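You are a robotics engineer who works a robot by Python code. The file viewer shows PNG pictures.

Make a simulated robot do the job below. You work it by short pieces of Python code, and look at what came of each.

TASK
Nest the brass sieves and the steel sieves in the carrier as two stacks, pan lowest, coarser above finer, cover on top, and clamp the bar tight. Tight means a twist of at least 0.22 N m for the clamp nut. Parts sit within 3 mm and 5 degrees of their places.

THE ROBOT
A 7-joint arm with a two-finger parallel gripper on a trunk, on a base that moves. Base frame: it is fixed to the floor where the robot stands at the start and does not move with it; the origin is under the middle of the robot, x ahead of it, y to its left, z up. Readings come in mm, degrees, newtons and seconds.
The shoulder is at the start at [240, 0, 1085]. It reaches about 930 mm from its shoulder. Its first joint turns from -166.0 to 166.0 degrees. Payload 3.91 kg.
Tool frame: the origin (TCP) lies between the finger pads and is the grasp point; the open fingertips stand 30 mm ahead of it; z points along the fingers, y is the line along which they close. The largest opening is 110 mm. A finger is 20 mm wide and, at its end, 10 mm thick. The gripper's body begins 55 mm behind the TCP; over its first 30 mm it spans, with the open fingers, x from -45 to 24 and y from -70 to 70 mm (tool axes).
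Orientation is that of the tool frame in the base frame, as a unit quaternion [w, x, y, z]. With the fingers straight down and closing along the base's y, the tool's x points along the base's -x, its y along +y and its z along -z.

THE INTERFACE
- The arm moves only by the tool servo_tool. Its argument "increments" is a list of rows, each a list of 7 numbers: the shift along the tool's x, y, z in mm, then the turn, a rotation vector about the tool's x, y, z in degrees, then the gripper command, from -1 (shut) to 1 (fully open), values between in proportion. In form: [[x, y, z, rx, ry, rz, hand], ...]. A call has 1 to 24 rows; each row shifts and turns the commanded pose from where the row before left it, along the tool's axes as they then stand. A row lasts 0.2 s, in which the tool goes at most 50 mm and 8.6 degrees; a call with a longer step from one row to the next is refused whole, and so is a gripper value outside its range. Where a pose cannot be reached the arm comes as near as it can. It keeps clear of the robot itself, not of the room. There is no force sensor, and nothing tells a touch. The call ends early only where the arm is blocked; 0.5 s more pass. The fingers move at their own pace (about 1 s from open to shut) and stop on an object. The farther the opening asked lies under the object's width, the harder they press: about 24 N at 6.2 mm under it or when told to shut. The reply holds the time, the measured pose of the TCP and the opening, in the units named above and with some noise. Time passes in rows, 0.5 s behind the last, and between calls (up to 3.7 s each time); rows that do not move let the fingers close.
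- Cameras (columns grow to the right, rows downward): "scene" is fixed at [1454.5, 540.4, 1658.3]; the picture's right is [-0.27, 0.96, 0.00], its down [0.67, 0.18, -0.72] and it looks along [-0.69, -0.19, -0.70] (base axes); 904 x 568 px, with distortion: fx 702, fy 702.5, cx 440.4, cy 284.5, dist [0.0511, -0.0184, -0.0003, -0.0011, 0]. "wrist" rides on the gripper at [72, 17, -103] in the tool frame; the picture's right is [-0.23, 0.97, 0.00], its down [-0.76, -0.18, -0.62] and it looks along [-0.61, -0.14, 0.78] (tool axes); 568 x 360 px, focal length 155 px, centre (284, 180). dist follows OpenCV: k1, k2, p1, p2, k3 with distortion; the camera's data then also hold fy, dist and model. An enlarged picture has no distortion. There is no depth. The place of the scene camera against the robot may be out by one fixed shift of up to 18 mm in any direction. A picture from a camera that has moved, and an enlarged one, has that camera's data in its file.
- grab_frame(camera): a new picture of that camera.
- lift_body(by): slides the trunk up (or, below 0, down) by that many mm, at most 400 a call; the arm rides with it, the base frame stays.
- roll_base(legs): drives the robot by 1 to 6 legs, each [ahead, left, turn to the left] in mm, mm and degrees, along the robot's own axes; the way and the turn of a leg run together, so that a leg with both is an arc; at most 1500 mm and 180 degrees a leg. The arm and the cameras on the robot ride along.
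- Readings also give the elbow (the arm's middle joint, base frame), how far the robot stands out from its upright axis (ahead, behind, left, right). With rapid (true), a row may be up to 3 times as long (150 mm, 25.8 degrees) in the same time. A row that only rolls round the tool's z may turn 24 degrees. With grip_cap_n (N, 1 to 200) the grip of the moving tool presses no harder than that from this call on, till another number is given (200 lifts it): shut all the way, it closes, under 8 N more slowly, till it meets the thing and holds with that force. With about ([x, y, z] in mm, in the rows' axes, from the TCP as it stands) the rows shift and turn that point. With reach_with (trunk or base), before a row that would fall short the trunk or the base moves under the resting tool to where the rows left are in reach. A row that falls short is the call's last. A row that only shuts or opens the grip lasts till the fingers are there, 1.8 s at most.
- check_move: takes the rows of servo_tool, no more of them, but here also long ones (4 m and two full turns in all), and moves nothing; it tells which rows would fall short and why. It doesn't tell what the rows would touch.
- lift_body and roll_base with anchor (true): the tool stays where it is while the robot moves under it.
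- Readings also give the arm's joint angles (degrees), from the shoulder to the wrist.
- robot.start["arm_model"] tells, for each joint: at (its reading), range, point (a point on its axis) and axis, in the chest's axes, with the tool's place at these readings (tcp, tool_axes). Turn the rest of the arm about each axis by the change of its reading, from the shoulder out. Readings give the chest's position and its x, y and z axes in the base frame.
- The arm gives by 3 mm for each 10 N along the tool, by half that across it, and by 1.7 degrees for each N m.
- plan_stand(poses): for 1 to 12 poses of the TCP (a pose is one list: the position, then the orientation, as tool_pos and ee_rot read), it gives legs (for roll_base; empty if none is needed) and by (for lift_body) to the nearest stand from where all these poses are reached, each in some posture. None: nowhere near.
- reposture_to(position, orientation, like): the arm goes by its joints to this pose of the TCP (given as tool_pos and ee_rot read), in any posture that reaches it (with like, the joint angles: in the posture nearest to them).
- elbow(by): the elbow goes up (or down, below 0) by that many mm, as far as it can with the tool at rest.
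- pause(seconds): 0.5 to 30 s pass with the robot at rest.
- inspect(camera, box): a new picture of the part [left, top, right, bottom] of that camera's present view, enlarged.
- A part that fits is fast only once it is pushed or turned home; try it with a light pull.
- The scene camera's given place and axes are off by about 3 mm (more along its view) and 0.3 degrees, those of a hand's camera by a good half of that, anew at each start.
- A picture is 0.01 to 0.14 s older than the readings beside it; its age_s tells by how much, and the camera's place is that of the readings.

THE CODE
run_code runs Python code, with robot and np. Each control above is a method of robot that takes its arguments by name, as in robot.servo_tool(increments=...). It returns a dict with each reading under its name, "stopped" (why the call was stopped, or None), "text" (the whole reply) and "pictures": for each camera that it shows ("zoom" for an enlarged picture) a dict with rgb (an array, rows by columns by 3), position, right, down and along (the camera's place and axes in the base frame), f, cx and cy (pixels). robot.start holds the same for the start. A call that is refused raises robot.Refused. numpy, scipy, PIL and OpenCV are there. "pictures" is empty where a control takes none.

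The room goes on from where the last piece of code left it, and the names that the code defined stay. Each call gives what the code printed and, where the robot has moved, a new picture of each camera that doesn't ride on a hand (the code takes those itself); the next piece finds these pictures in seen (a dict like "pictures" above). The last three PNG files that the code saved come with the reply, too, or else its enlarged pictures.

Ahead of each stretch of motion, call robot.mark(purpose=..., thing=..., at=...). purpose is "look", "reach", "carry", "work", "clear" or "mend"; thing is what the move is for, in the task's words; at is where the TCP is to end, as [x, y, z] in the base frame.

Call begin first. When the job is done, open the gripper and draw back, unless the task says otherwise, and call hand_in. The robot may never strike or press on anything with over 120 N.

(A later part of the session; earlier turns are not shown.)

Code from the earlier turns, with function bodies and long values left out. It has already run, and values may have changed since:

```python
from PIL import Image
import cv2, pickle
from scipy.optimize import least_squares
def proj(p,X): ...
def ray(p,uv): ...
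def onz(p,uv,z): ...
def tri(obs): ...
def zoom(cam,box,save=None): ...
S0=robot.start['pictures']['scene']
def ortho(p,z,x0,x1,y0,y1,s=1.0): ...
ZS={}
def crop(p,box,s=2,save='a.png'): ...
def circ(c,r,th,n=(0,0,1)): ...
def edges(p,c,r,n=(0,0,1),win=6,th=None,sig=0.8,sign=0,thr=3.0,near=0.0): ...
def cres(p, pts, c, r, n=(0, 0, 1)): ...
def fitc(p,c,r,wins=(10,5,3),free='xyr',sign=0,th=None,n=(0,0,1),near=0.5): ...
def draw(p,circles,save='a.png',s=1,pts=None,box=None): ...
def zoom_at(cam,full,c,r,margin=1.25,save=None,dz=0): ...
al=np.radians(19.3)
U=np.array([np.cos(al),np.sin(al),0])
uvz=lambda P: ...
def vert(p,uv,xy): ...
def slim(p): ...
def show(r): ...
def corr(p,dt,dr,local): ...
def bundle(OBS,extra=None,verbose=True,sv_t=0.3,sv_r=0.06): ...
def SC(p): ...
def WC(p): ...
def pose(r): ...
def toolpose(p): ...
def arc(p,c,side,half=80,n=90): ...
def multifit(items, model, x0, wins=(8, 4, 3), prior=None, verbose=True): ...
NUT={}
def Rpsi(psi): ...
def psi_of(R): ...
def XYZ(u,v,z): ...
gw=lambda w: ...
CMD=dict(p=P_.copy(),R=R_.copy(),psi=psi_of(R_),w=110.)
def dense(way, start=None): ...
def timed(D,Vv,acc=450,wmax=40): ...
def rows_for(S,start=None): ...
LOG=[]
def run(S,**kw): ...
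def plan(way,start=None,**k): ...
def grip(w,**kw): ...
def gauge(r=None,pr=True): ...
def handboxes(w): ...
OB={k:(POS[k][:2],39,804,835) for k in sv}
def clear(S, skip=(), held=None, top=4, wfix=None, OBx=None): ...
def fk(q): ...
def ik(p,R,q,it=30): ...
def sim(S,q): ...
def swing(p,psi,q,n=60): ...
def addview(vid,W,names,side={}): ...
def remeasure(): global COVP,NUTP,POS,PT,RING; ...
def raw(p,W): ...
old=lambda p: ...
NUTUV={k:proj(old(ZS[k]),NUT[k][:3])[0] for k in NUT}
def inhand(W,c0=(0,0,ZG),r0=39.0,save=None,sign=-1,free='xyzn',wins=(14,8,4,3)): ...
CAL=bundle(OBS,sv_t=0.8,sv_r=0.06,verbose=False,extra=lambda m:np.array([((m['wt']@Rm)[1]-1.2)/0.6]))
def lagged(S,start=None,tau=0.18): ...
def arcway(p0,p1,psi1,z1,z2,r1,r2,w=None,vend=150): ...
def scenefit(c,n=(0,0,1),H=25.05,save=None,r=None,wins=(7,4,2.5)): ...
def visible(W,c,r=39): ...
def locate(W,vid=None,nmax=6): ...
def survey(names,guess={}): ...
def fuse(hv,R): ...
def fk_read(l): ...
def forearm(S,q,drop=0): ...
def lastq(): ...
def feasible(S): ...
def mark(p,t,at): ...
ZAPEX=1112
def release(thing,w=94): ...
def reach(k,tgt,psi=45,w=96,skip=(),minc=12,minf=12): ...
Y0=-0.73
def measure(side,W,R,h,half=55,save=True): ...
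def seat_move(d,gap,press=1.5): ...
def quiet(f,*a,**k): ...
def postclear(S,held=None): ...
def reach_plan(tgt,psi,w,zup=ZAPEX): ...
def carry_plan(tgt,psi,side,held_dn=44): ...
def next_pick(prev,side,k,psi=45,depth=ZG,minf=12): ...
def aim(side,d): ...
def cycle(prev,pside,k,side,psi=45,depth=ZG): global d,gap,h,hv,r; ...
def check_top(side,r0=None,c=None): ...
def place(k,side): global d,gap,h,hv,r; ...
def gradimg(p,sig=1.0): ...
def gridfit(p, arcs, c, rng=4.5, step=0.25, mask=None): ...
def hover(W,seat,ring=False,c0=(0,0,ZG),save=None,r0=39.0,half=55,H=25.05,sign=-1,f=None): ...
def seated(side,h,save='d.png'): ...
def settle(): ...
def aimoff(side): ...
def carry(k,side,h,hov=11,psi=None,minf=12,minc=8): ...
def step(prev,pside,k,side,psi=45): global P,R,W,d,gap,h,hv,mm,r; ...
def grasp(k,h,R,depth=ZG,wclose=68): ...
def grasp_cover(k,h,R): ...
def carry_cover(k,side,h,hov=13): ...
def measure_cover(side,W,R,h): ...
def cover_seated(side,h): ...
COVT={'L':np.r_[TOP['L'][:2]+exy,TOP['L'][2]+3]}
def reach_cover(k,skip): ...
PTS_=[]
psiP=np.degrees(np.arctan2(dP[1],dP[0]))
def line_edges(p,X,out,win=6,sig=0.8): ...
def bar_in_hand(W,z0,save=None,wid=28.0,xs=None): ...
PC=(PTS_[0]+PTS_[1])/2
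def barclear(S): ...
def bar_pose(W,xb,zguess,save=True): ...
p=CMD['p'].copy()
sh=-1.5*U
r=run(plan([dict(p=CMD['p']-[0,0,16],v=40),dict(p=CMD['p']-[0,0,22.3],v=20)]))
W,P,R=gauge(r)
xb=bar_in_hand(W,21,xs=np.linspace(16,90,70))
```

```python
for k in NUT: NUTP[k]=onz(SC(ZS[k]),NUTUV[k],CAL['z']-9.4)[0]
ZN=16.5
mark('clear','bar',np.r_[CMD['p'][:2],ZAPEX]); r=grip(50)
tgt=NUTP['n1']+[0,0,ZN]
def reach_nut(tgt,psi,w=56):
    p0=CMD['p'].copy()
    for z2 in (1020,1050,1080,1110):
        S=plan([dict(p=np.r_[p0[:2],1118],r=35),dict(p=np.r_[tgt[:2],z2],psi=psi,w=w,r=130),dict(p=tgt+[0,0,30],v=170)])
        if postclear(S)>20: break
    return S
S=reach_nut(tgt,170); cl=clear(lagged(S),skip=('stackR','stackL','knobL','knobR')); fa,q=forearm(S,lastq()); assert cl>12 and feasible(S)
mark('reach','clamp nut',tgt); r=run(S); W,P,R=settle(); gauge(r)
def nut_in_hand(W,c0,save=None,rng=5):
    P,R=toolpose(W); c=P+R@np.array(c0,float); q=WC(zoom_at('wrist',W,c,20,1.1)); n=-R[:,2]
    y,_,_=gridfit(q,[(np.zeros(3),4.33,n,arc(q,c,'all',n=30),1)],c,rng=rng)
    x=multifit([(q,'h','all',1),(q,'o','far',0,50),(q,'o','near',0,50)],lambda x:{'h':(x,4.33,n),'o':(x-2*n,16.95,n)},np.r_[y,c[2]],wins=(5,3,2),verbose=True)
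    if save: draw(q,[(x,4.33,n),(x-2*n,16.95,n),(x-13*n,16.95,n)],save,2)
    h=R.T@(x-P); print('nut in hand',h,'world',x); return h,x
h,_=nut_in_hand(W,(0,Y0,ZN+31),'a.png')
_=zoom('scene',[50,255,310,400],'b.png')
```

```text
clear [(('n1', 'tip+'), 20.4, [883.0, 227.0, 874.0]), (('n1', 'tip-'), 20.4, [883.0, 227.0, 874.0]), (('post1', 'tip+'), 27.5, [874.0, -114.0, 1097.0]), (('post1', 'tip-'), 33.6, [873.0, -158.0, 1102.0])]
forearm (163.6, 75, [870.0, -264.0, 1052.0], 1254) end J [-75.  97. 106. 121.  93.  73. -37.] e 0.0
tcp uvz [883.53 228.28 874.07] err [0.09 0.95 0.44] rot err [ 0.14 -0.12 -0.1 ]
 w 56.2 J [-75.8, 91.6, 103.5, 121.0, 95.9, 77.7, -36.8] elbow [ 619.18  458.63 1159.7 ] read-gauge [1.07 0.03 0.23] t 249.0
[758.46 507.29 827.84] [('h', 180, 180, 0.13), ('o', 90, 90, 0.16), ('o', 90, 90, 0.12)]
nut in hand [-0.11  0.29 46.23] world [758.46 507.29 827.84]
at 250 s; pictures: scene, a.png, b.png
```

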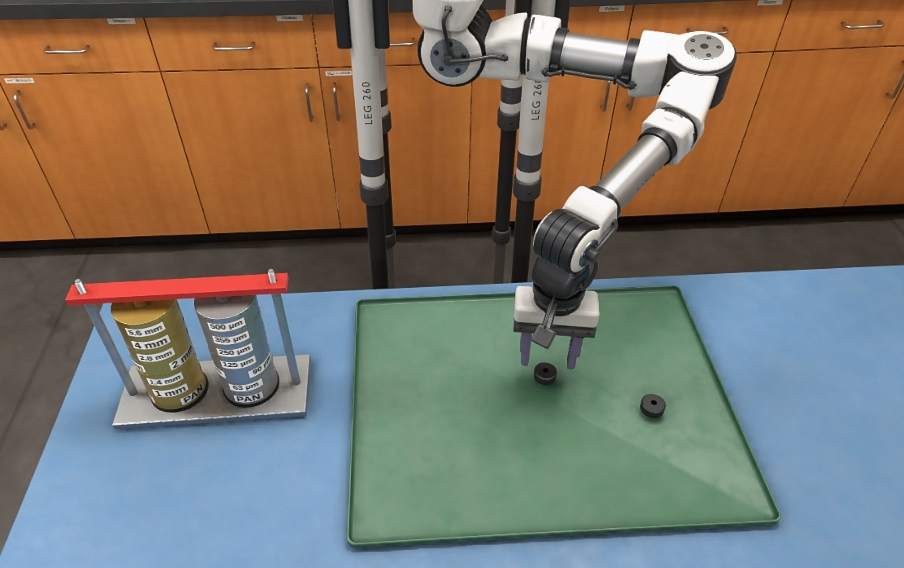

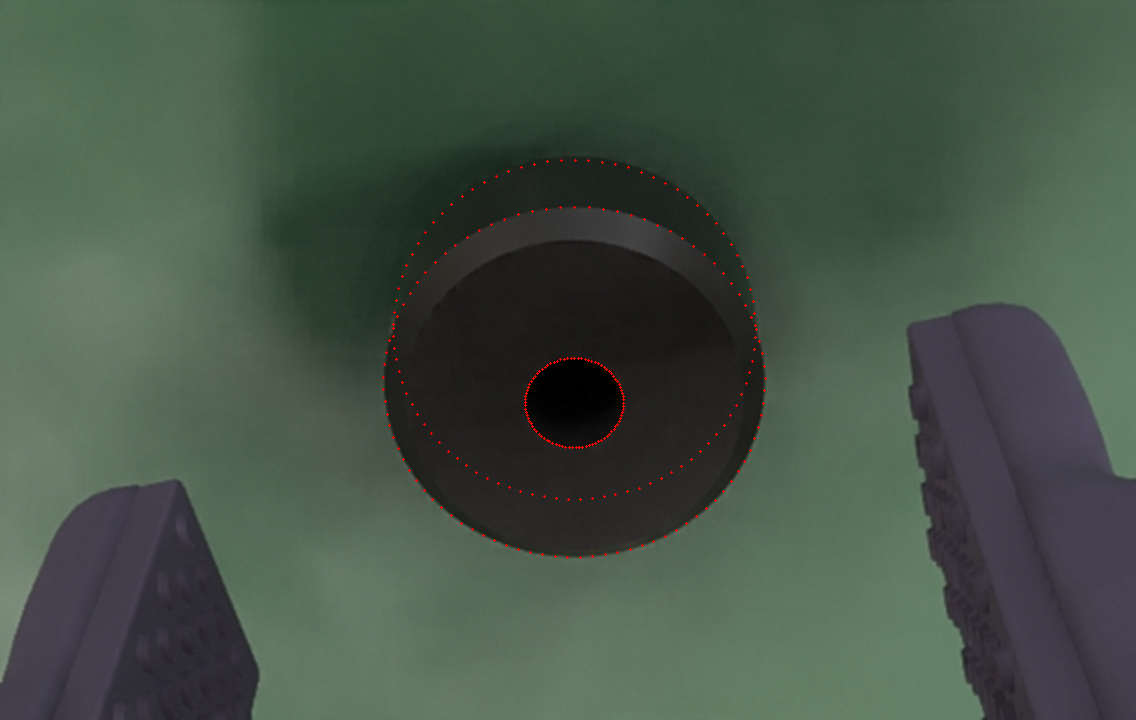

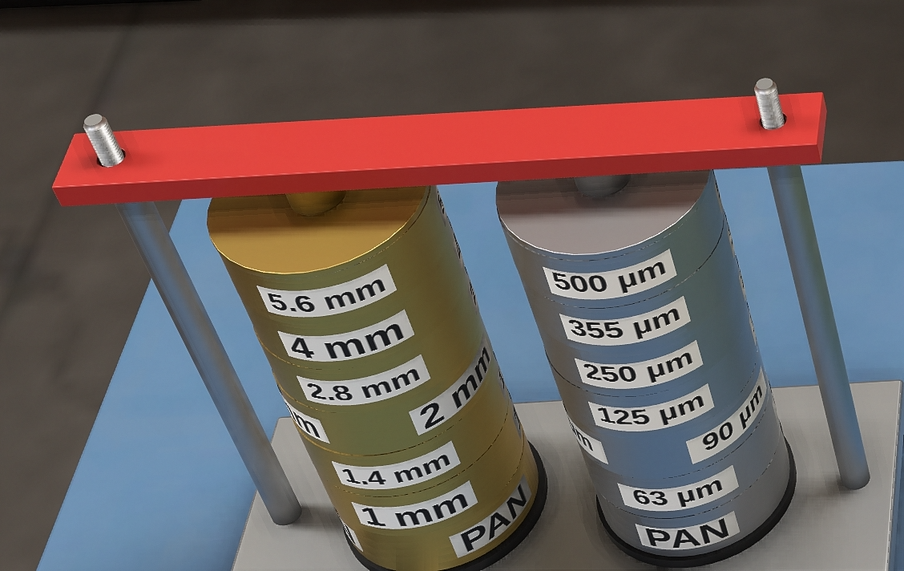

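```python
X0=-0.3
def grasp_nut(k,h,R):
    d=R@np.array([h[0]-X0,h[1]-Y0,0.]); d[2]=0; n=np.linalg.norm(d); assert n<9; d=d*max(0.5,(n-1.2)/max(n,1e-6)); p=CMD['p']+d+[0,0,-(h[2]-ZN)]
    r=run(plan([dict(p=CMD['p']+d+[0,0,-8],v=80,r=6),dict(p=p,v=80)]))
    W,P,R=gauge(pr=False); h,_=nut_in_hand(W,(X0,Y0,ZN)); assert abs(h[0]-X0)<2.5 and abs(h[1]-Y0)<4,'nut not between the fingers'
    r=grip(24); W,P,R=gauge(r); h,_=nut_in_hand(W,(X0,Y0,ZN),'c.png'); assert 30<r['width']<36
    del OB[k]; return r,h
def carry_nut(i,h,psi,hov=6):
    o=Rpsi(psi)@np.array([h[0]-X0,h[1]-Y0,0]); tgt=np.r_[PTS_[i][:2]-[1.0,0.2],1043+21.5+h[2]+hov-1.5]-o; p0=CMD['p'].copy()
    for z1 in (1000,1030,1060,1090,1120):
        way=[dict(p=p0+[0,0,30],v=100,r=10),dict(p=np.r_[p0[:2],z1],r=130),dict(p=np.r_[tgt[:2],1122],psi=psi,r=25),dict(p=tgt,v=80)]
        S=plan(way); L=lagged(S); L=L[np.linalg.norm(L[:,:2]-tgt[:2],axis=1)>6]
        cl=quiet(clear,L,held=(17,16,38))
        if cl>13: break
    print(len(S),z1,cl); fa,q=forearm(S,lastq()); assert cl>10 and feasible(S)
    mark('carry','clamp nut',tgt-[0,0,hov+10]); r=run(S); W,P,R=settle(); gauge(r); return r,W,P,R
r,h=grasp_nut('n1',h,R)
r,W,P,R=carry_nut(0,h,250)
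print(r['text'])
h,xn=nut_in_hand(W,h)
Image.fromarray(W['rgb']).resize((1136,720),Image.LANCZOS).save('a.png')
_=zoom_at('scene',S0,PTS_[0]+[0,0,15],25,save='b.png')
```

```text
[759.74 507.89 826.76] [('h', 179, 179, 0.18), ('o', 90, 90, 0.18), ('o', 87, 87, 0.11)]
nut in hand [-0.2  -1.9  17.57] world [759.74 507.89 826.76]
tcp uvz [884.74 226.29 844.22] err [ 1.72 -0.05  0.32] rot err [ 0.23 -0.01 -0.14]
 w 32.0 J [-75.1, 88.7, 106.5, 119.8, 99.7, 76.5, -37.2] elbow [ 621.98  457.86 1139.6 ] read-gauge [-0.43 -1.59  0.68] t 251.2
[759.84 506.7  827.36] [('h', 175, 175, 0.2), ('o', 88, 89, 0.22), ('o', 83, 83, 0.14)]
nut in hand [-0.29 -0.69 16.86] world [759.84 506.7  827.36]
21 1060 15.919323266547508
forearm (196.3, 30, [872.0, -381.0, 1086.0], 1293) end J [  20.  114.  107.   64.   61.   87. -151.] e 0.0
tcp uvz [ 874.86 -381.1  1086.1 ] err [2.24 1.13 0.24] rot err [ 0.05 -0.11  0.12]
 w 31.9 J [19.1, 109.0, 97.5, 63.8, 69.9, 91.8, -153.4] elbow [ 797.97  -29.28 1268.4 ] read-gauge [-1.25 -3.07 -0.3 ] t 255.9
t: 255.9
tool_pos: [950.4, -73.6, 1085.8]
ee_rot: [0.0, 0.71, 0.704, 0.0]
width: 31.9
joint angles: [19.1, 109.0, 97.5, 63.8, 69.9, 91.8, -153.4]
elbow: [762.8, 236.1, 1268.4]
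joints allow a turn about the tool's z of: [320.0, -20.0]
trunk travel left (down, up): [-670.0, 12.0]
robot x, y, heading: [191.5, 203.2, 17.9]
stands out: [698.0, 340.0, 340.0, 544.0]
chest position: [326.5, 245.4, 1155.6]
chest axes: [[0.9509, 0.3094, 0.0], [-0.3094, 0.9509, 0.0001], [0.0001, -0.0001, 1.0]]
[ 950.97  -70.71 1069.23] [('h', 180, 180, 0.14), ('o', 65, 73, 0.22), ('o', 87, 87, 0.17)]
nut in hand [-0.21 -0.71 16.87] world [ 950.97  -70.71 1069.23]
at 256 s; pictures: scene, c.png, a.png, b.png
```

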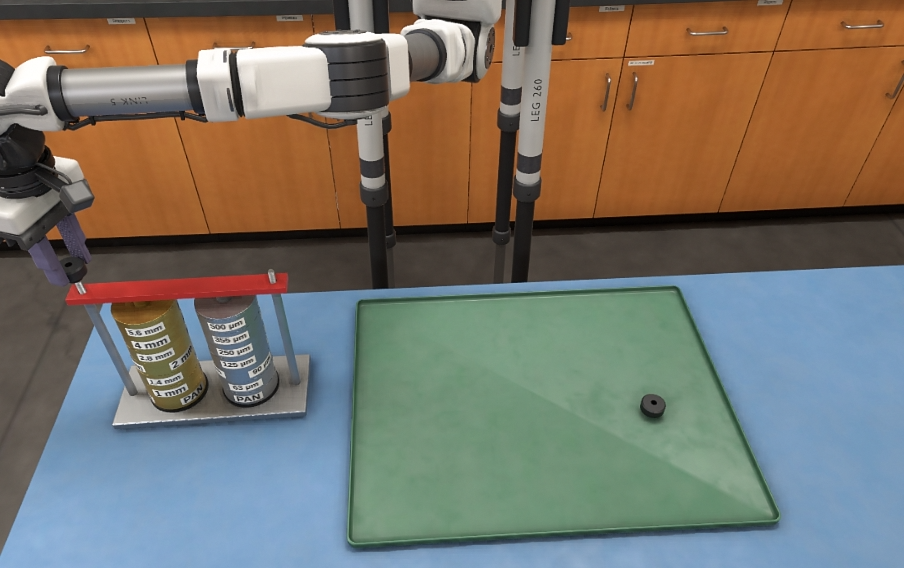

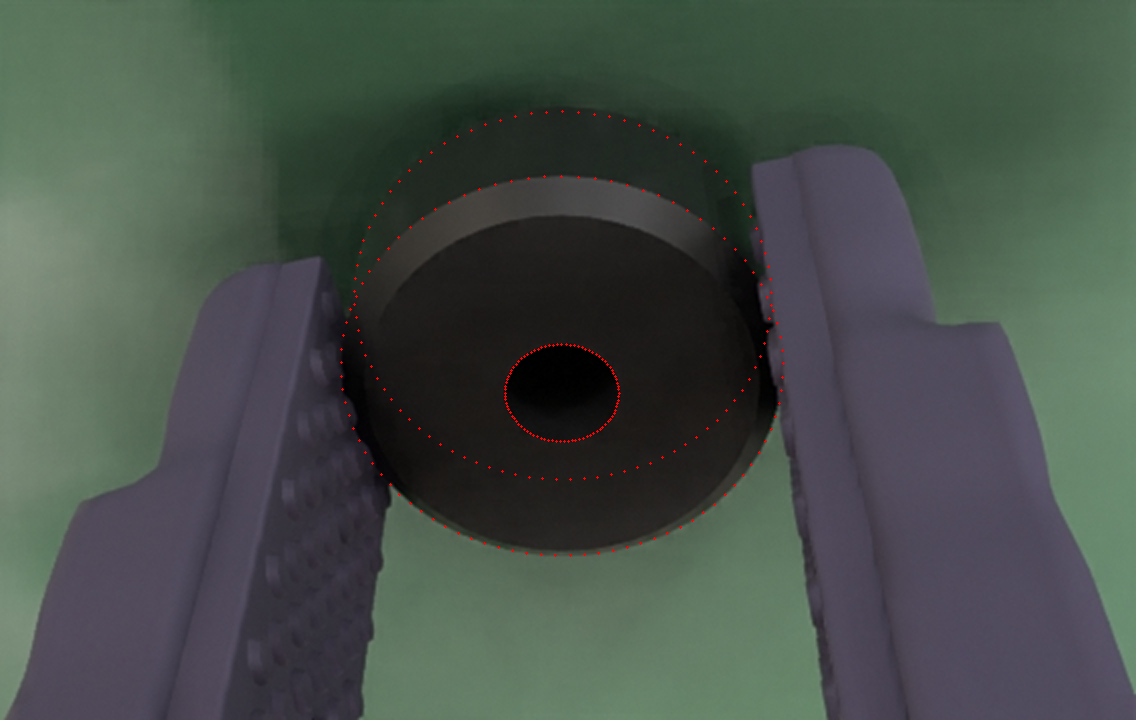

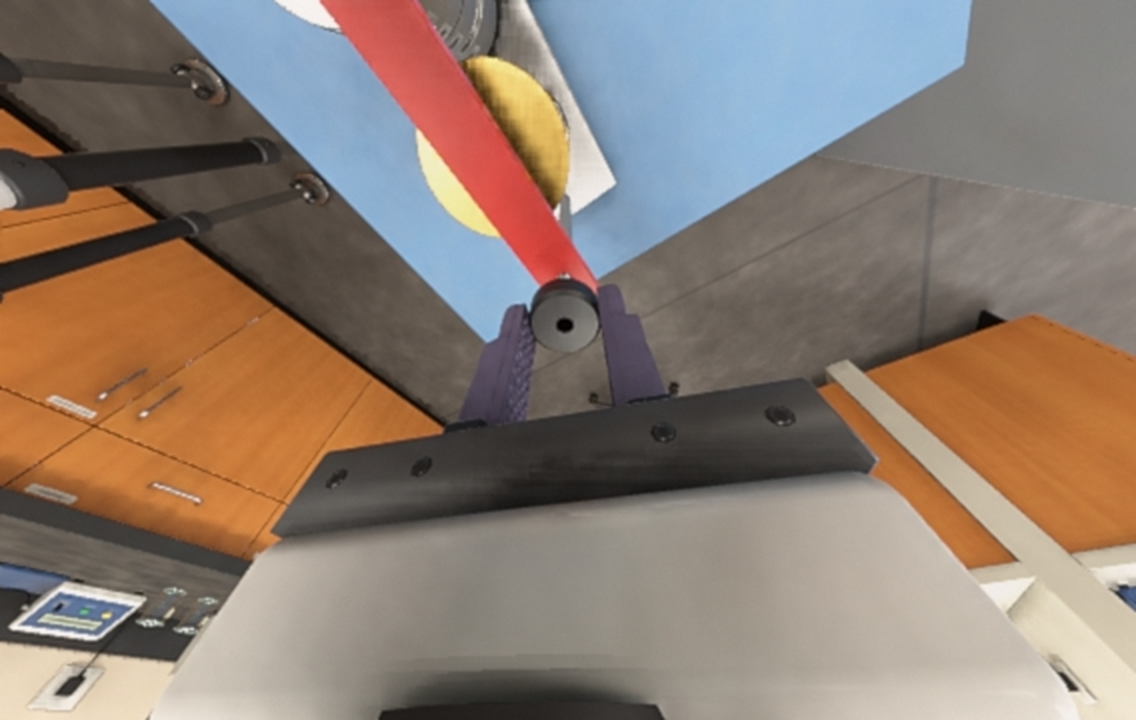

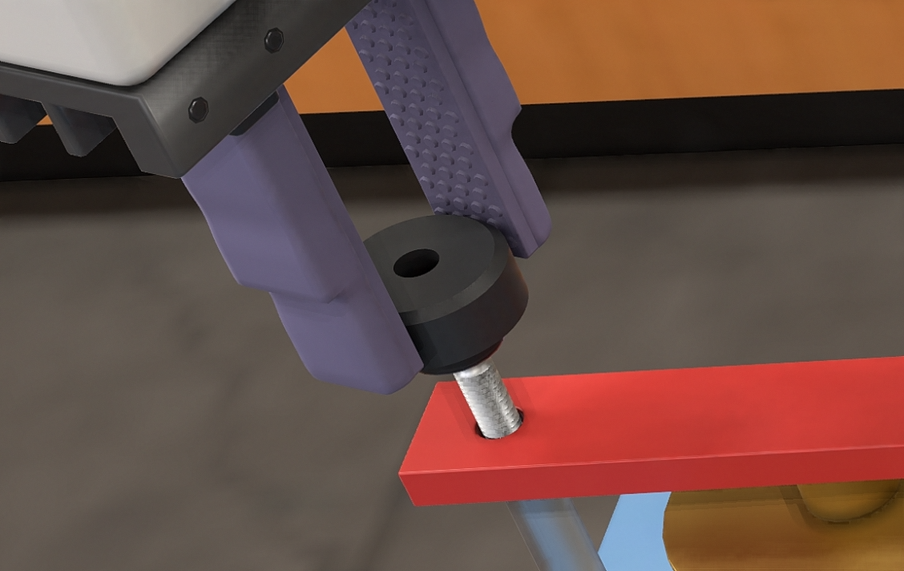

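```python
def cover_shift(W,side='L',save=None):
    c=COVT[side]; q=WC(zoom_at('wrist',W,c,42,1.15)); th=np.linspace(0,2*np.pi,240,endpoint=False)
    uv=proj(q,circ(c,38.9,th)); im=q['rgb'].astype(np.float32); bad=((im[...,0]>1.7*im[...,1])&(im[...,0]>90))|((im[...,2]>im[...,1]*1.12)&(im[...,0]>im[...,1]*1.0))
    bad=cv2.dilate(bad.astype(np.uint8),np.ones((15,15),np.uint8))
    ok=np.array([0<=int(v)<360 and 0<=int(u)<568 and not bad[int(v),int(u)] for u,v in uv]); th=th[ok]
    y,_,_=gridfit(q,[(np.zeros(3),38.9,(0,0,1),th,0)],c,rng=4); g=fitc(q,np.r_[y,c[2]],38.9,wins=(4,3,2),free='xyz',th=th)
    if save: draw(q,[(g['c'],38.9)],save,2)
    print('cover',g['N'],round(g['rms'],2),'shift',c-g['c']); return c-g['c']
def nut_scene(i,z,save='b.png',xy=None):
    c=np.r_[PTS_[i][:2] if xy is None else xy,z]; ps=SC(zoom_at('scene',S0,c-[0,0,8],25))
    y,_,_=gridfit(ps,[(np.zeros(3),4.33,(0,0,1),arc(ps,c,'all',n=30),1)],c,rng=6)
    x=multifit([(ps,'h','all',1)],lambda x:{'h':(np.r_[x,z],4.33)},y,wins=(3,2)); x=np.r_[x,z]
    o=SC(S0)['position']; k=(o[:2]-x[:2])/(o[2]-z); e=x[:2]-PTS_[i][:2]; dz=-(e@k)/(k@k)
    print('scene: offset at z',round(z,2),e,' z if on the stud axis',round(z+dz,2),'cross',round(float(np.cross(np.r_[k/np.linalg.norm(k),0],np.r_[e,0])[2]),2))
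    if save: draw(ps,[(x,4.33),(x-[0,0,2],17),(x-[0,0,14],17),(x-[0,0,21],12)],save,2,box=(280,130,630,480))
    return x,k,z+dz
sh=cover_shift(W,'L','a.png'); xw=xn+sh; print('wrist offset',xw[:2]-PTS_[0][:2],xw[2])
xs_,k_,_=nut_scene(0,xw[2])
```

```text
cover 153 0.29 shift [ 0.23 -1.71  1.69]
wrist offset [ 0.76 -0.98] 1070.9209718910322
[951.78 -71.33] [('h', 180, 180, 0.1)]
scene: offset at z 1070.92 [1.34 0.11]  z if on the stud axis 1070.23 cross -0.97
at 256 s; pictures: a.png, b.png
```

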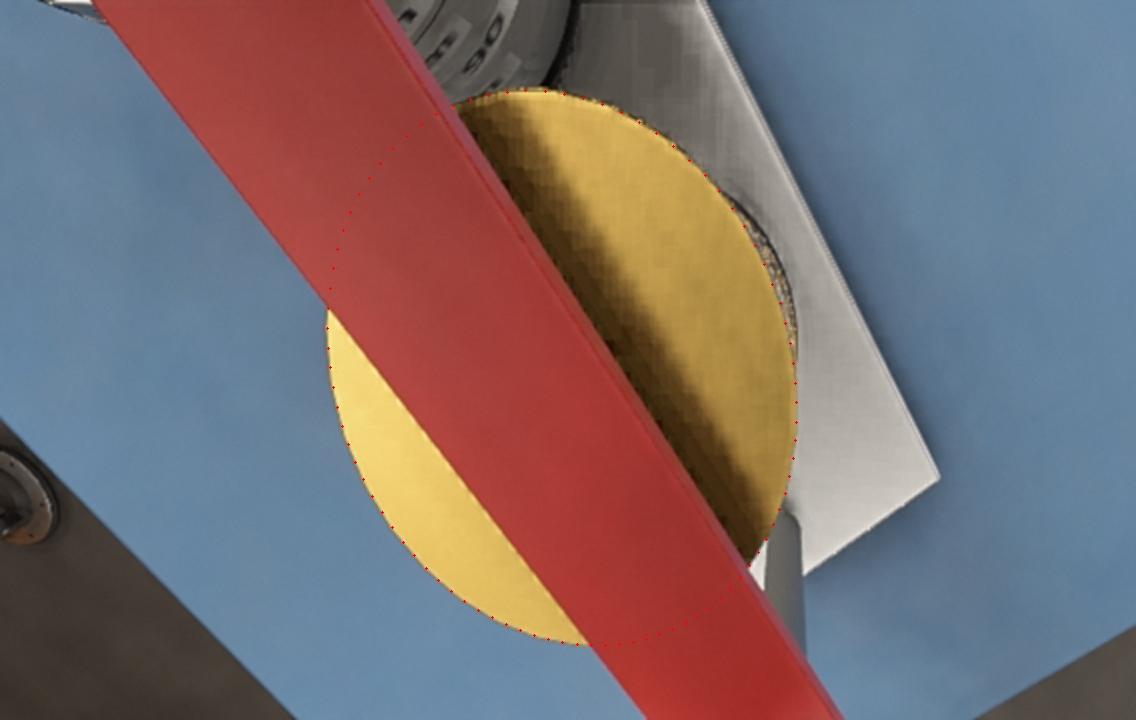

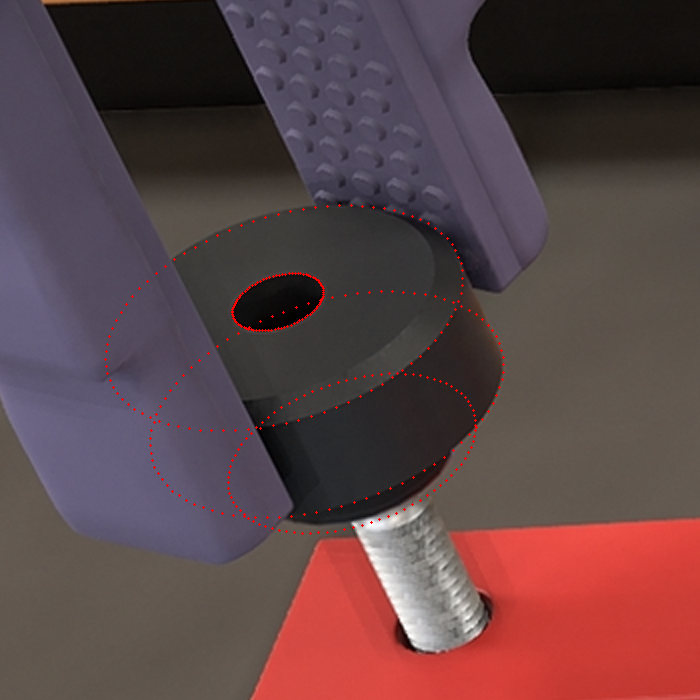

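```python
p=CMD['p'].copy(); sh=np.array([-0.7,0.6,0])
r=run(np.array([np.r_[p+sh*f_-[0,0,z_],CMD['psi'],CMD['w']] for f_,z_ in [(0.7,1.5),(1,3.5),(1,5.5),(1,7.5),(1,9.5)]]))
def nut_state(i,h,side='L',cover=True):
    W,P,R=gauge(LOG[-1]); print('chest',LOG[-1]['chest axes'][2]); h2,xn=nut_in_hand(W,h)
    if cover: xn=xn+cover_shift(W,side); print('wrist offset',xn[:2]-PTS_[i][:2],xn[2])
    return nut_scene(i,xn[2]),h2,W
o_,h2,W=nut_state(0,h)
```

```text
tcp uvz [ 872.44 -380.7  1080.19] err [0.53 0.1  3.83] rot err [-0.07 -0.32  0.14]
 w 31.9 J [18.4, 108.6, 97.6, 65.2, 70.2, 90.8, -154.0] elbow [ 803.06  -24.71 1264.  ] read-gauge [ 0.76 -0.05 -0.19] t 257.6
chest [-0.0003, 0.0, 1.0]
[ 948.63  -71.17 1063.33] [('h', 180, 180, 0.14), ('o', 69, 73, 0.21), ('o', 87, 87, 0.17)]
nut in hand [-0.2  -0.7  16.86] world [ 948.63  -71.17 1063.33]
cover 139 0.3 shift [1.35 0.17 1.24]
wrist offset [-0.46  0.45] 1064.5630780759839
[950.48 -70.05] [('h', 180, 180, 0.1)]
scene: offset at z 1064.56 [0.04 1.39]  z if on the stud axis 1063.74 cross 0.85
at 258 s; pictures: scene, b.png
```

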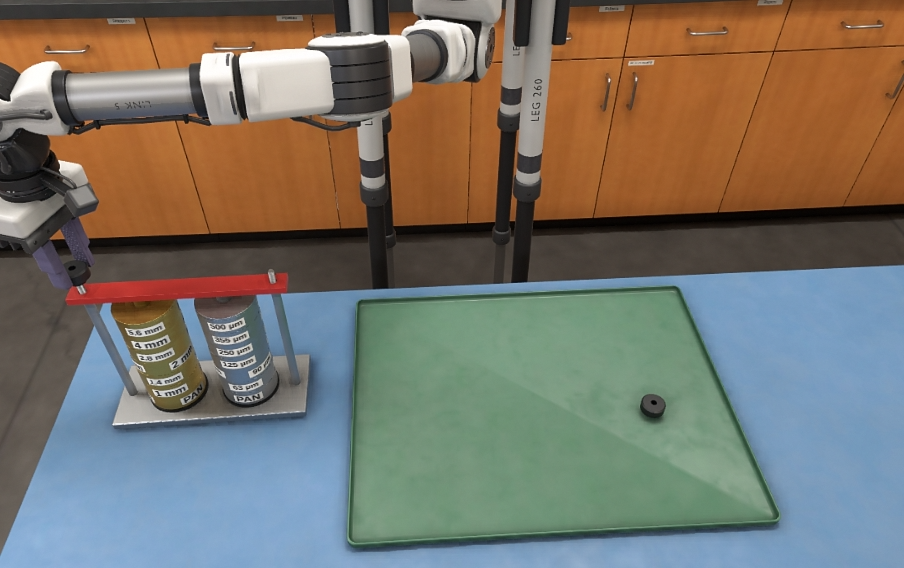

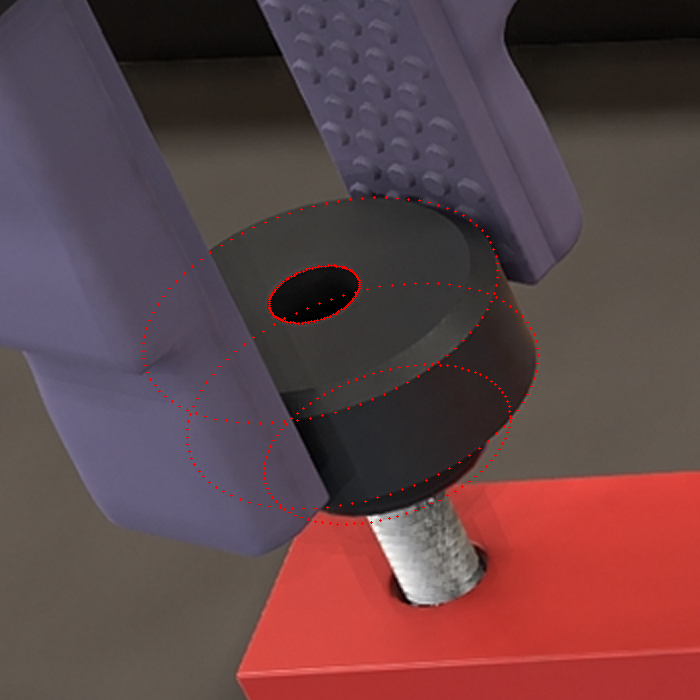

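```python
def turn(deg,dz=0,sh=(0,0),stepmax=23.5,**kw):
    # deg>0: clockwise from above
    n=int(np.ceil(abs(deg)/stepmax)); p=CMD['p'].copy(); a0=CMD['psi']; f=np.arange(1,n+1)/n
    S=np.array([np.r_[p+np.r_[np.array(sh)*min(1,3*t),dz*t],a0-deg*t,CMD['w']] for t in f]); return run(S,**kw)
mark('work','clamp nut',CMD['p'])
try:
    r=turn(90,dz=-0.3,sh=(0.5,-0.5))
except robot.Refused as e: print('refused',e)
o_,h2,W=nut_state(0,h,cover=False)
Image.fromarray(W['rgb']).resize((1136,720),Image.LANCZOS).save('a.png')
```

```text
tcp uvz [ 873.11 -381.34 1078.23] err [0.87 0.22 2.16] rot err [-0.25 -0.24 -0.4 ]
 w 31.9 J [18.0, 104.8, 91.8, 65.3, 75.9, 94.2, -64.6] elbow [ 804.08  -28.46 1247.3 ] read-gauge [-0.48  0.13 -0.63] t 259.1
chest [0.0003, -0.0001, 1.0]
[ 949.91  -70.69 1061.25] [('h', 180, 180, 0.15), ('o', 90, 90, 0.18), ('o', 83, 84, 0.16)]
nut in hand [-0.25 -0.71 16.97] world [ 949.91  -70.69 1061.25]
[950.3  -70.67] [('h', 151, 161, 0.22)]
scene: offset at z 1061.25 [-0.15  0.78]  z if on the stud axis 1060.87 cross 0.6
at 259 s; pictures: scene, b.png, a.png
```

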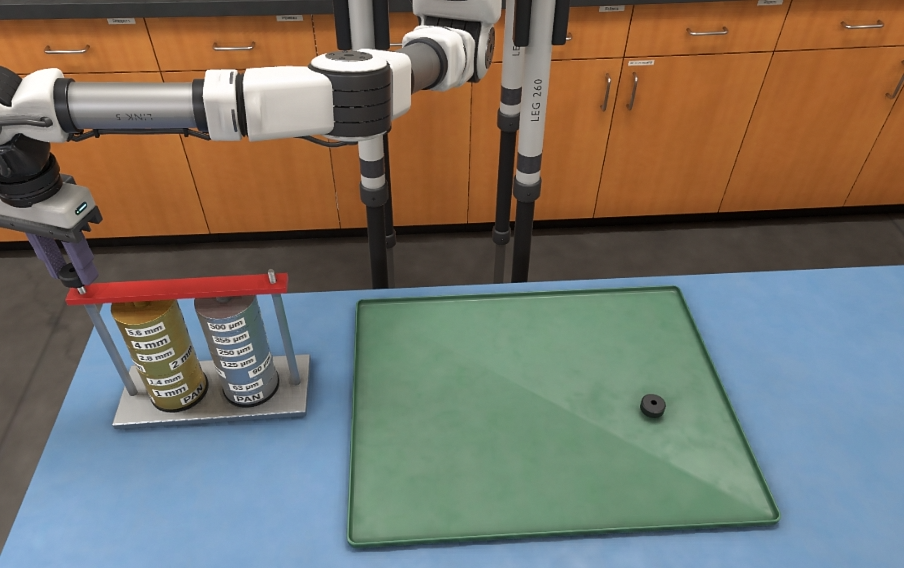

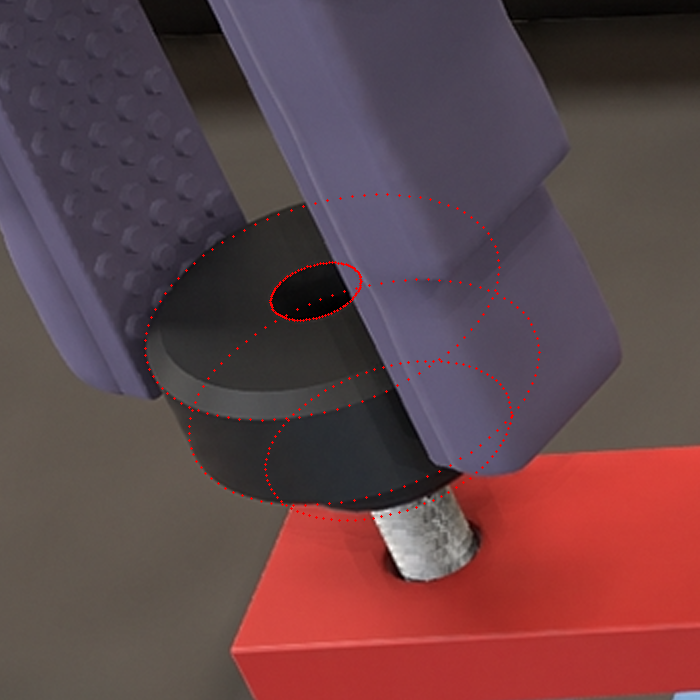

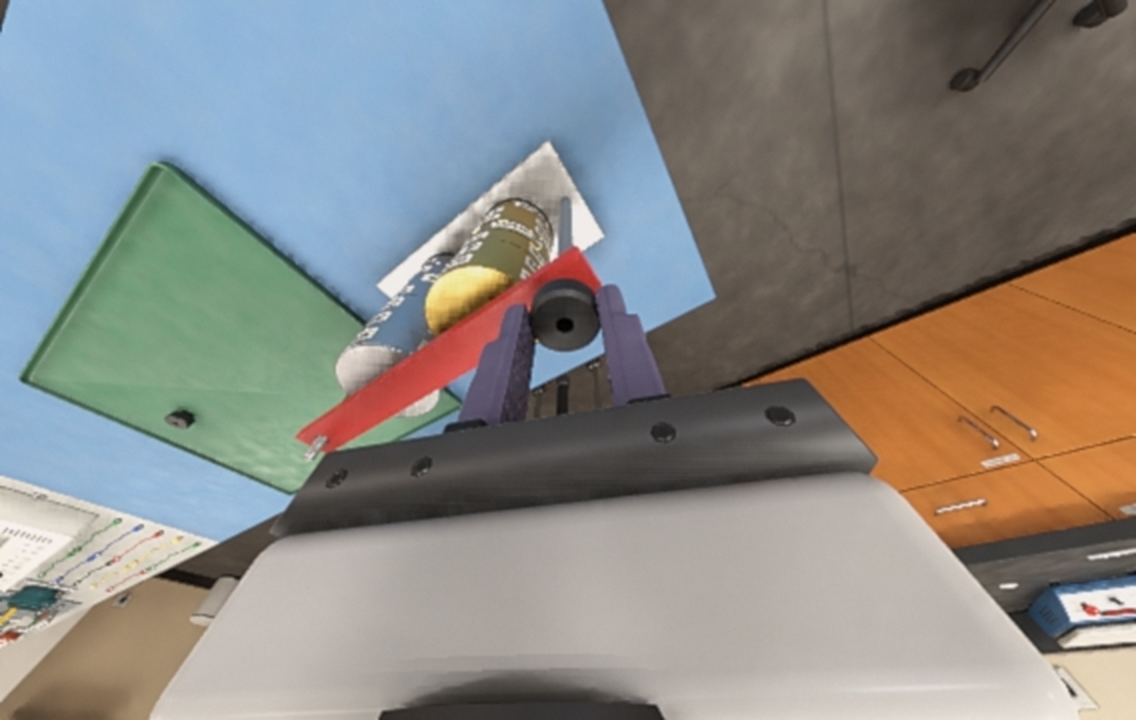

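```python
p=CMD['p'].copy()
r=run(np.array([np.r_[p+[0.1,-0.3,-z_],CMD['psi'],CMD['w']] for z_ in (1.7,3.5)]))
o_,h2,W=nut_state(0,h,cover=False)
```

```text
tcp uvz [ 872.62 -382.27 1074.65] err [ 0.62 -0.52  2.08] rot err [-0.02 -0.04 -0.12]
 w 31.9 J [18.2, 104.5, 92.0, 65.0, 75.9, 94.2, -64.6] elbow [ 805.71  -25.32 1244.8 ] read-gauge [0.27 1.07 0.65] t 259.7
chest [0.0001, 0.0, 1.0]
[ 949.7   -71.66 1057.68] [('h', 180, 180, 0.15), ('o', 90, 90, 0.18), ('o', 81, 82, 0.15)]
nut in hand [-0.25 -0.72 16.97] world [ 949.7   -71.66 1057.68]
[949.54 -71.75] [('h', 152, 164, 0.24)]
scene: offset at z 1057.68 [-0.91 -0.3 ]  z if on the stud axis 1058.29 cross 0.51
at 260 s; pictures: scene, b.png
```

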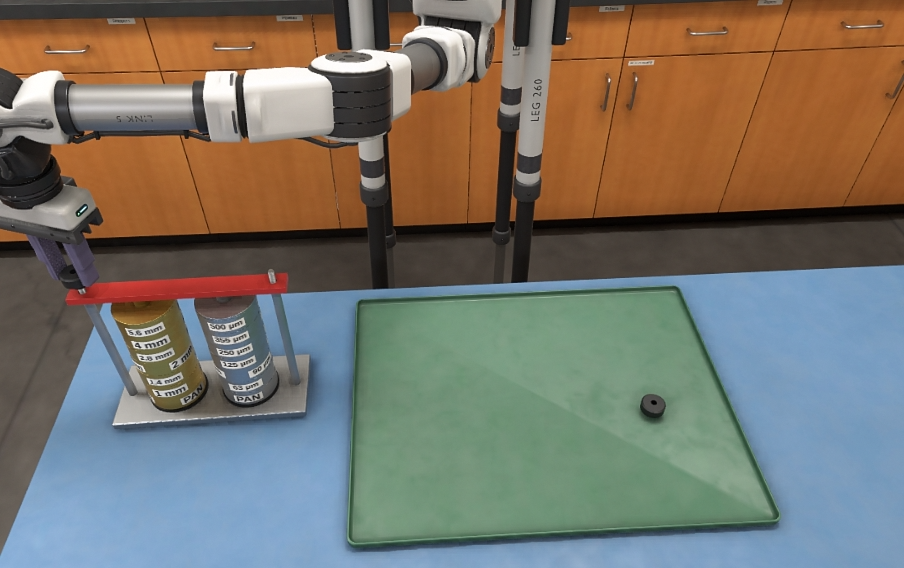

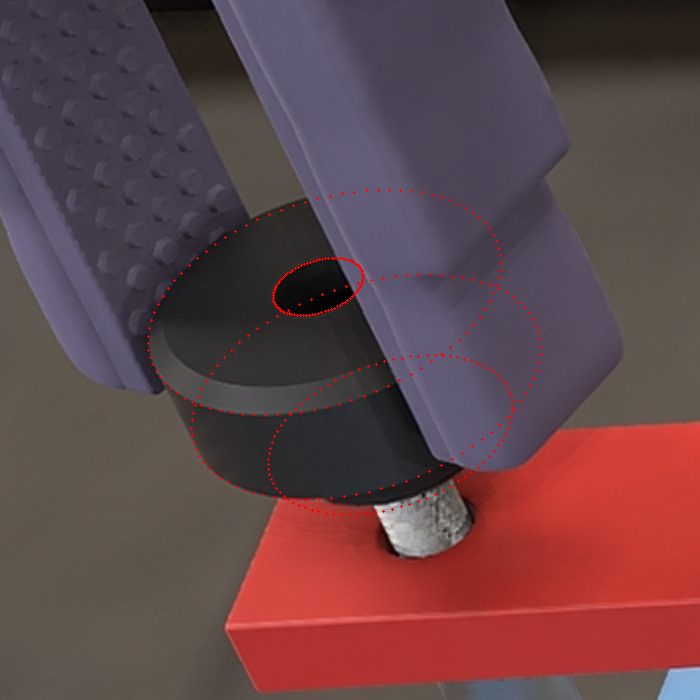

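```python
p=CMD['p'].copy()
r=run(np.array([np.r_[p+[0.2,-0.1,-z_],CMD['psi'],CMD['w']] for z_ in (1.8,3.6,5.2)]))
o_,h2,W=nut_state(0,h,cover=False)
if LOG[-1]['chest axes'][2][0]>-0.0001 and o_[2]<1054:
    p=CMD['p'].copy()
    r=run(np.array([np.r_[p+[0,0,-z_],CMD['psi'],CMD['w']] for z_ in (1.6,3.2,4.5)]))
    o_,h2,W=nut_state(0,h,cover=False)
```

```text
tcp uvz [ 874.03 -382.2  1068.77] err [1.73 0.12 1.4 ] rot err [-0.38  0.06 -0.1 ]
 w 31.9 J [17.9, 104.1, 92.2, 65.4, 76.1, 93.6, -64.8] elbow [ 809.14  -24.3  1241.9 ] read-gauge [-0.53  1.34 -0.87] t 260.7
chest [0.0, -0.0001, 1.0]
[ 950.98  -71.24 1051.8 ] [('h', 180, 180, 0.14), ('o', 90, 90, 0.18), ('o', 84, 85, 0.15)]
nut in hand [-0.25 -0.7  16.97] world [ 950.98  -71.24 1051.8 ]
[950.11 -71.66] [('h', 151, 161, 0.26)]
scene: offset at z 1051.8 [-0.33 -0.22]  z if on the stud axis 1052.09 cross 0.12
tcp uvz [ 873.47 -382.5  1067.87] err [ 1.3  -0.35  5.01] rot err [-0.12  0.   -0.01]
 w 31.9 J [18.2, 103.9, 92.4, 65.2, 76.3, 93.5, -64.8] elbow [ 807.18  -28.38 1238.5 ] read-gauge [ 0.29 -0.39 -1.07] t 261.3
chest [-0.0003, 0.0001, 1.0]
[ 950.58  -71.66 1050.85] [('h', 146, 147, 0.14), ('o', 90, 90, 0.15), ('o', 85, 85, 0.15)]
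nut in hand [-0.24 -0.68 17.02] world [ 950.58  -71.66 1050.85]
[951.06 -70.88] [('h', 152, 161, 0.2)]
scene: offset at z 1050.85 [0.61 0.57]  z if on the stud axis 1050.22 cross -0.11
at 261 s; pictures: scene, b.png
```

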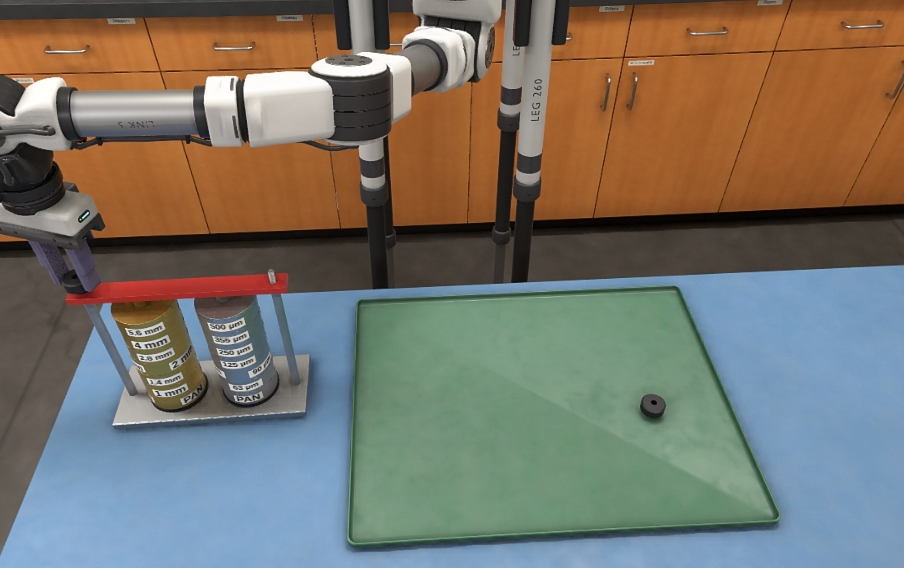

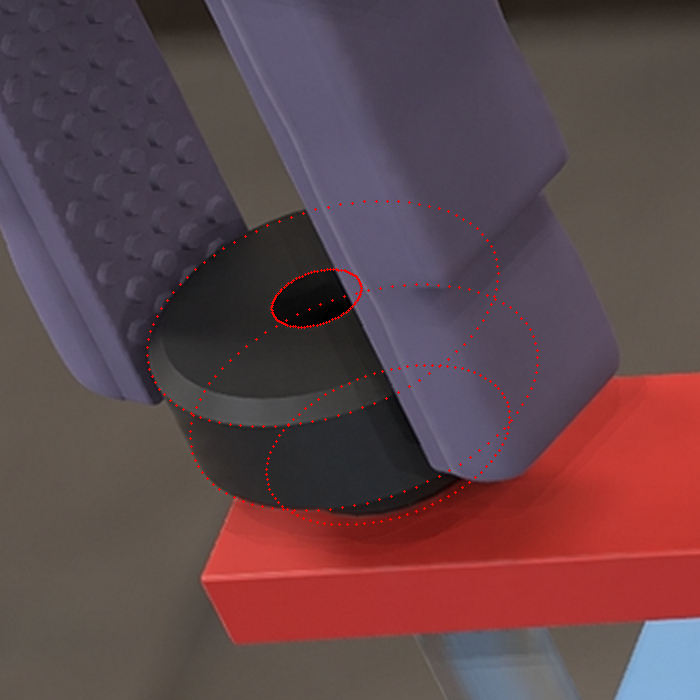

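```python
mark('work','clamp nut',CMD['p'])
r=turn(226,dz=0.0)
rp=robot.pause(seconds=0.5)
o_,h2,W=nut_state(0,h,cover=False); print(r['text'])
Image.fromarray(W['rgb']).resize((1136,720),Image.LANCZOS).save('a.png')
_=zoom('scene',[50,255,310,400],'c.png')
```

```text
tcp uvz [ 872.63 -379.43 1066.77] err [-0.51  2.26  3.9 ] rot err [-0.13 -0.18  0.43]
 w 31.9 J [18.1, 99.0, 84.8, 65.7, 84.0, 98.3, 159.7] elbow [ 817.01  -28.75 1215.4 ] read-gauge [ 1.1  -2.21 -0.57] t 263.7
chest [-0.0003, -0.0001, 1.0]
[ 948.76  -70.44 1049.66] [('h', 149, 153, 0.11), ('o', 63, 69, 0.18), ('o', 72, 72, 0.14)]
nut in hand [-0.32 -0.7  17.11] world [ 948.76  -70.44 1049.66]
[956.6  -65.01] [('h', 61, 75, 0.58)]
scene: offset at z 1049.66 [6.16 6.43]  z if on the stud axis 1042.79 cross -0.71
t: 263.7
tool_pos: [950.1, -71.9, 1066.2]
ee_rot: [0.003, 0.393, 0.919, 0.0]
width: 31.9
joint angles: [18.1, 99.0, 84.8, 65.7, 84.0, 98.3, 159.7]
elbow: [780.6, 242.9, 1215.4]
joints allow a turn about the tool's z of: [10.0, -330.0]
trunk travel left (down, up): [-670.0, 12.0]
robot x, y, heading: [191.6, 203.1, 17.9]
stands out: [696.0, 340.0, 340.0, 542.0]
chest position: [326.3, 245.3, 1155.7]
chest axes: [[0.9509, 0.3094, 0.0003], [-0.3094, 0.9509, 0.0], [-0.0003, -0.0001, 1.0]]
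at 264 s; pictures: scene, b.png, a.png, c.png
```

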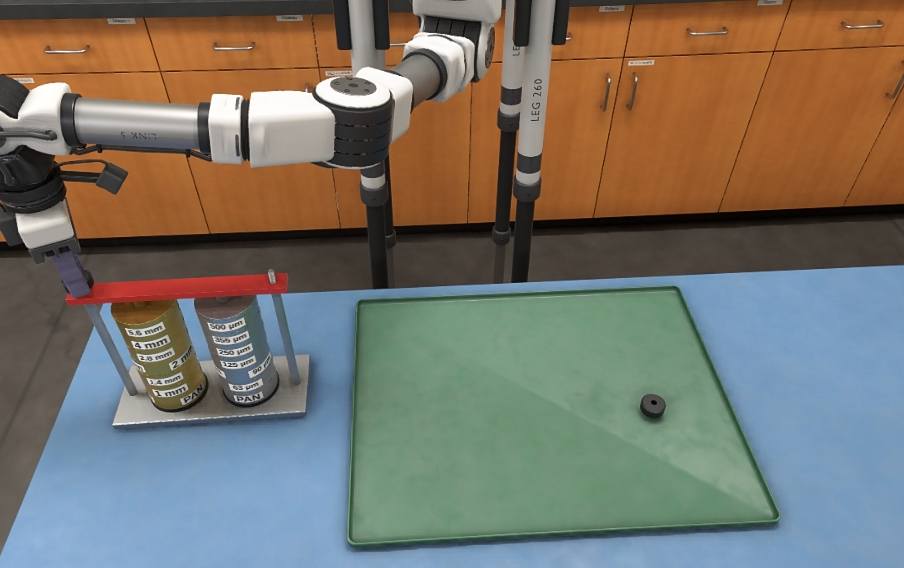

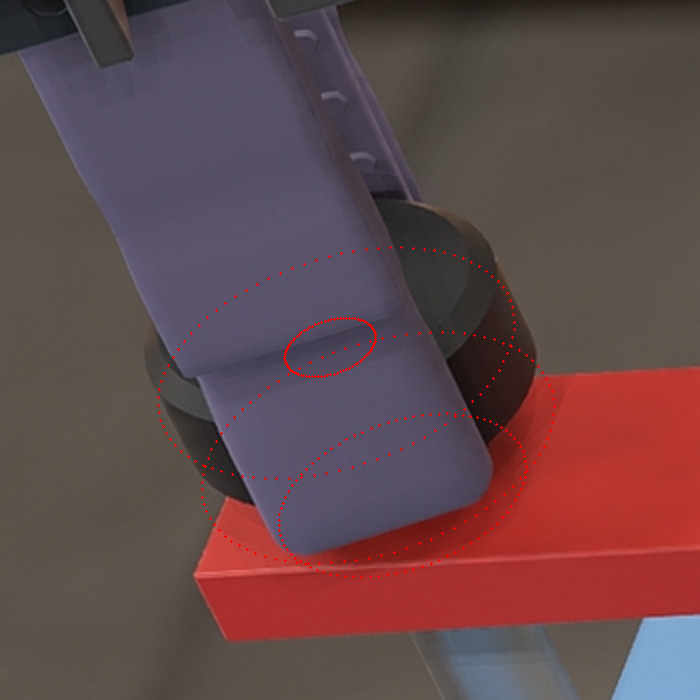

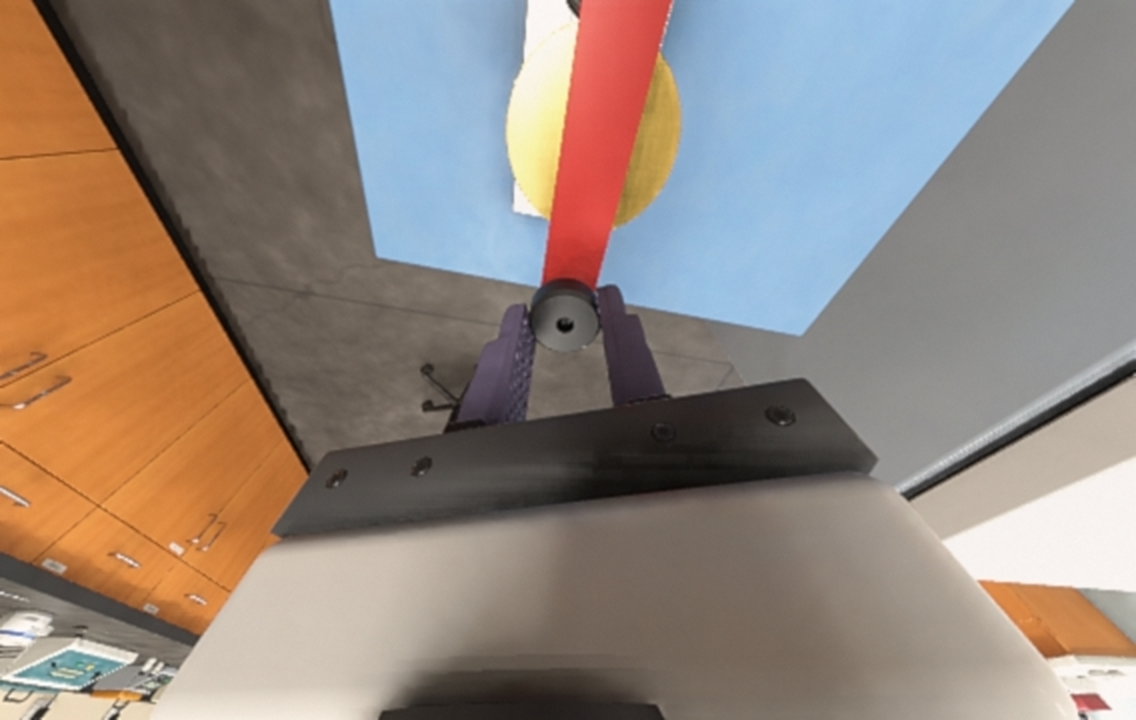

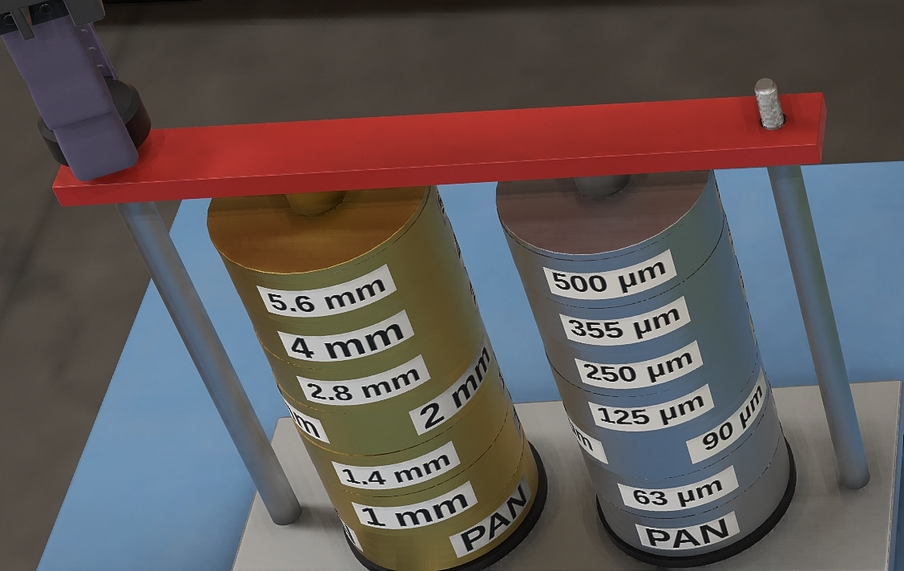

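```python
import inspect as _ins
print(CMD)
r=LOG[-1]
print({k:v for k,v in r.items() if k not in ('pictures','text')})
z=zoom('scene',[50,255,310,440],'a.png')
```

```text
{'p': array([ 949.51,  -71.95, 1062.86]), 'R': array([[-0.69,  0.73,  0.  ],
       [ 0.73,  0.69,  0.  ],
       [ 0.  ,  0.  , -1.  ]]), 'psi': -66.0, 'w': 24.0}
{'stopped': None, 't': 263.7, 'tool_pos': [950.1, -71.9, 1066.2], 'ee_rot': [0.003, 0.393, 0.919, 0.0], 'width': 31.9, 'joint angles': [18.1, 99.0, 84.8, 65.7, 84.0, 98.3, 159.7], 'elbow': [780.6, 242.9, 1215.4], "joints allow a turn about the tool's z of": [10.0, -330.0], 'trunk travel left (down, up)': [-670.0, 12.0], 'robot x, y, heading': [191.6, 203.1, 17.9], 'stands out': [696.0, 340.0, 340.0, 542.0], 'chest position': [326.3, 245.3, 1155.7], 'chest axes': [[0.9509, 0.3094, 0.0003], [-0.3094, 0.9509, 0.0], [-0.0003, -0.0001, 1.0]]}
at 264 s; pictures: a.png
```

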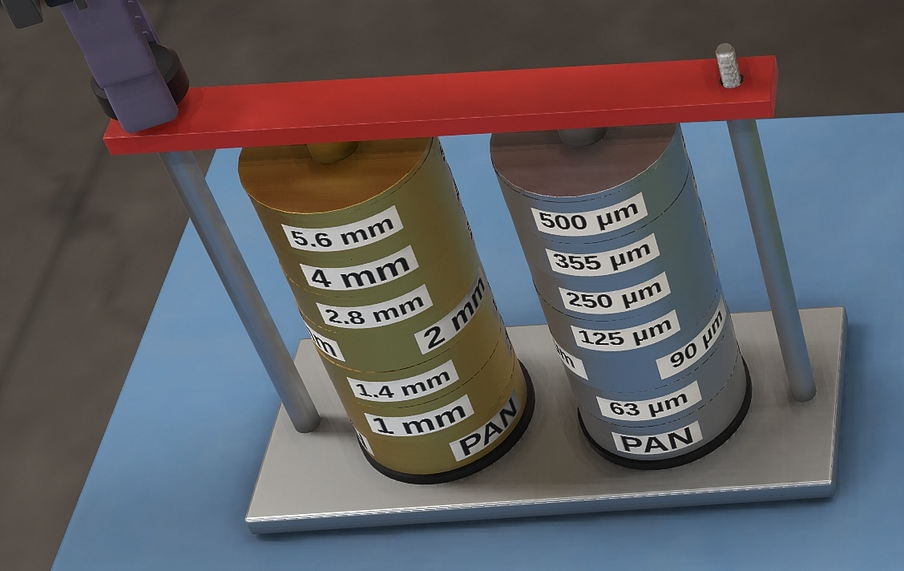

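```python
W=robot.grab_frame(camera='wrist')['pictures']['wrist']
from PIL import Image
Image.fromarray(W['rgb']).resize((1136,720)).save('a.png')
print(OB.keys())
```

```text
dict_keys(['n2', 'post0', 'post1', 'stackL', 'stackR', 'knobL', 'knobR'])
at 264 s; pictures: a.png
```

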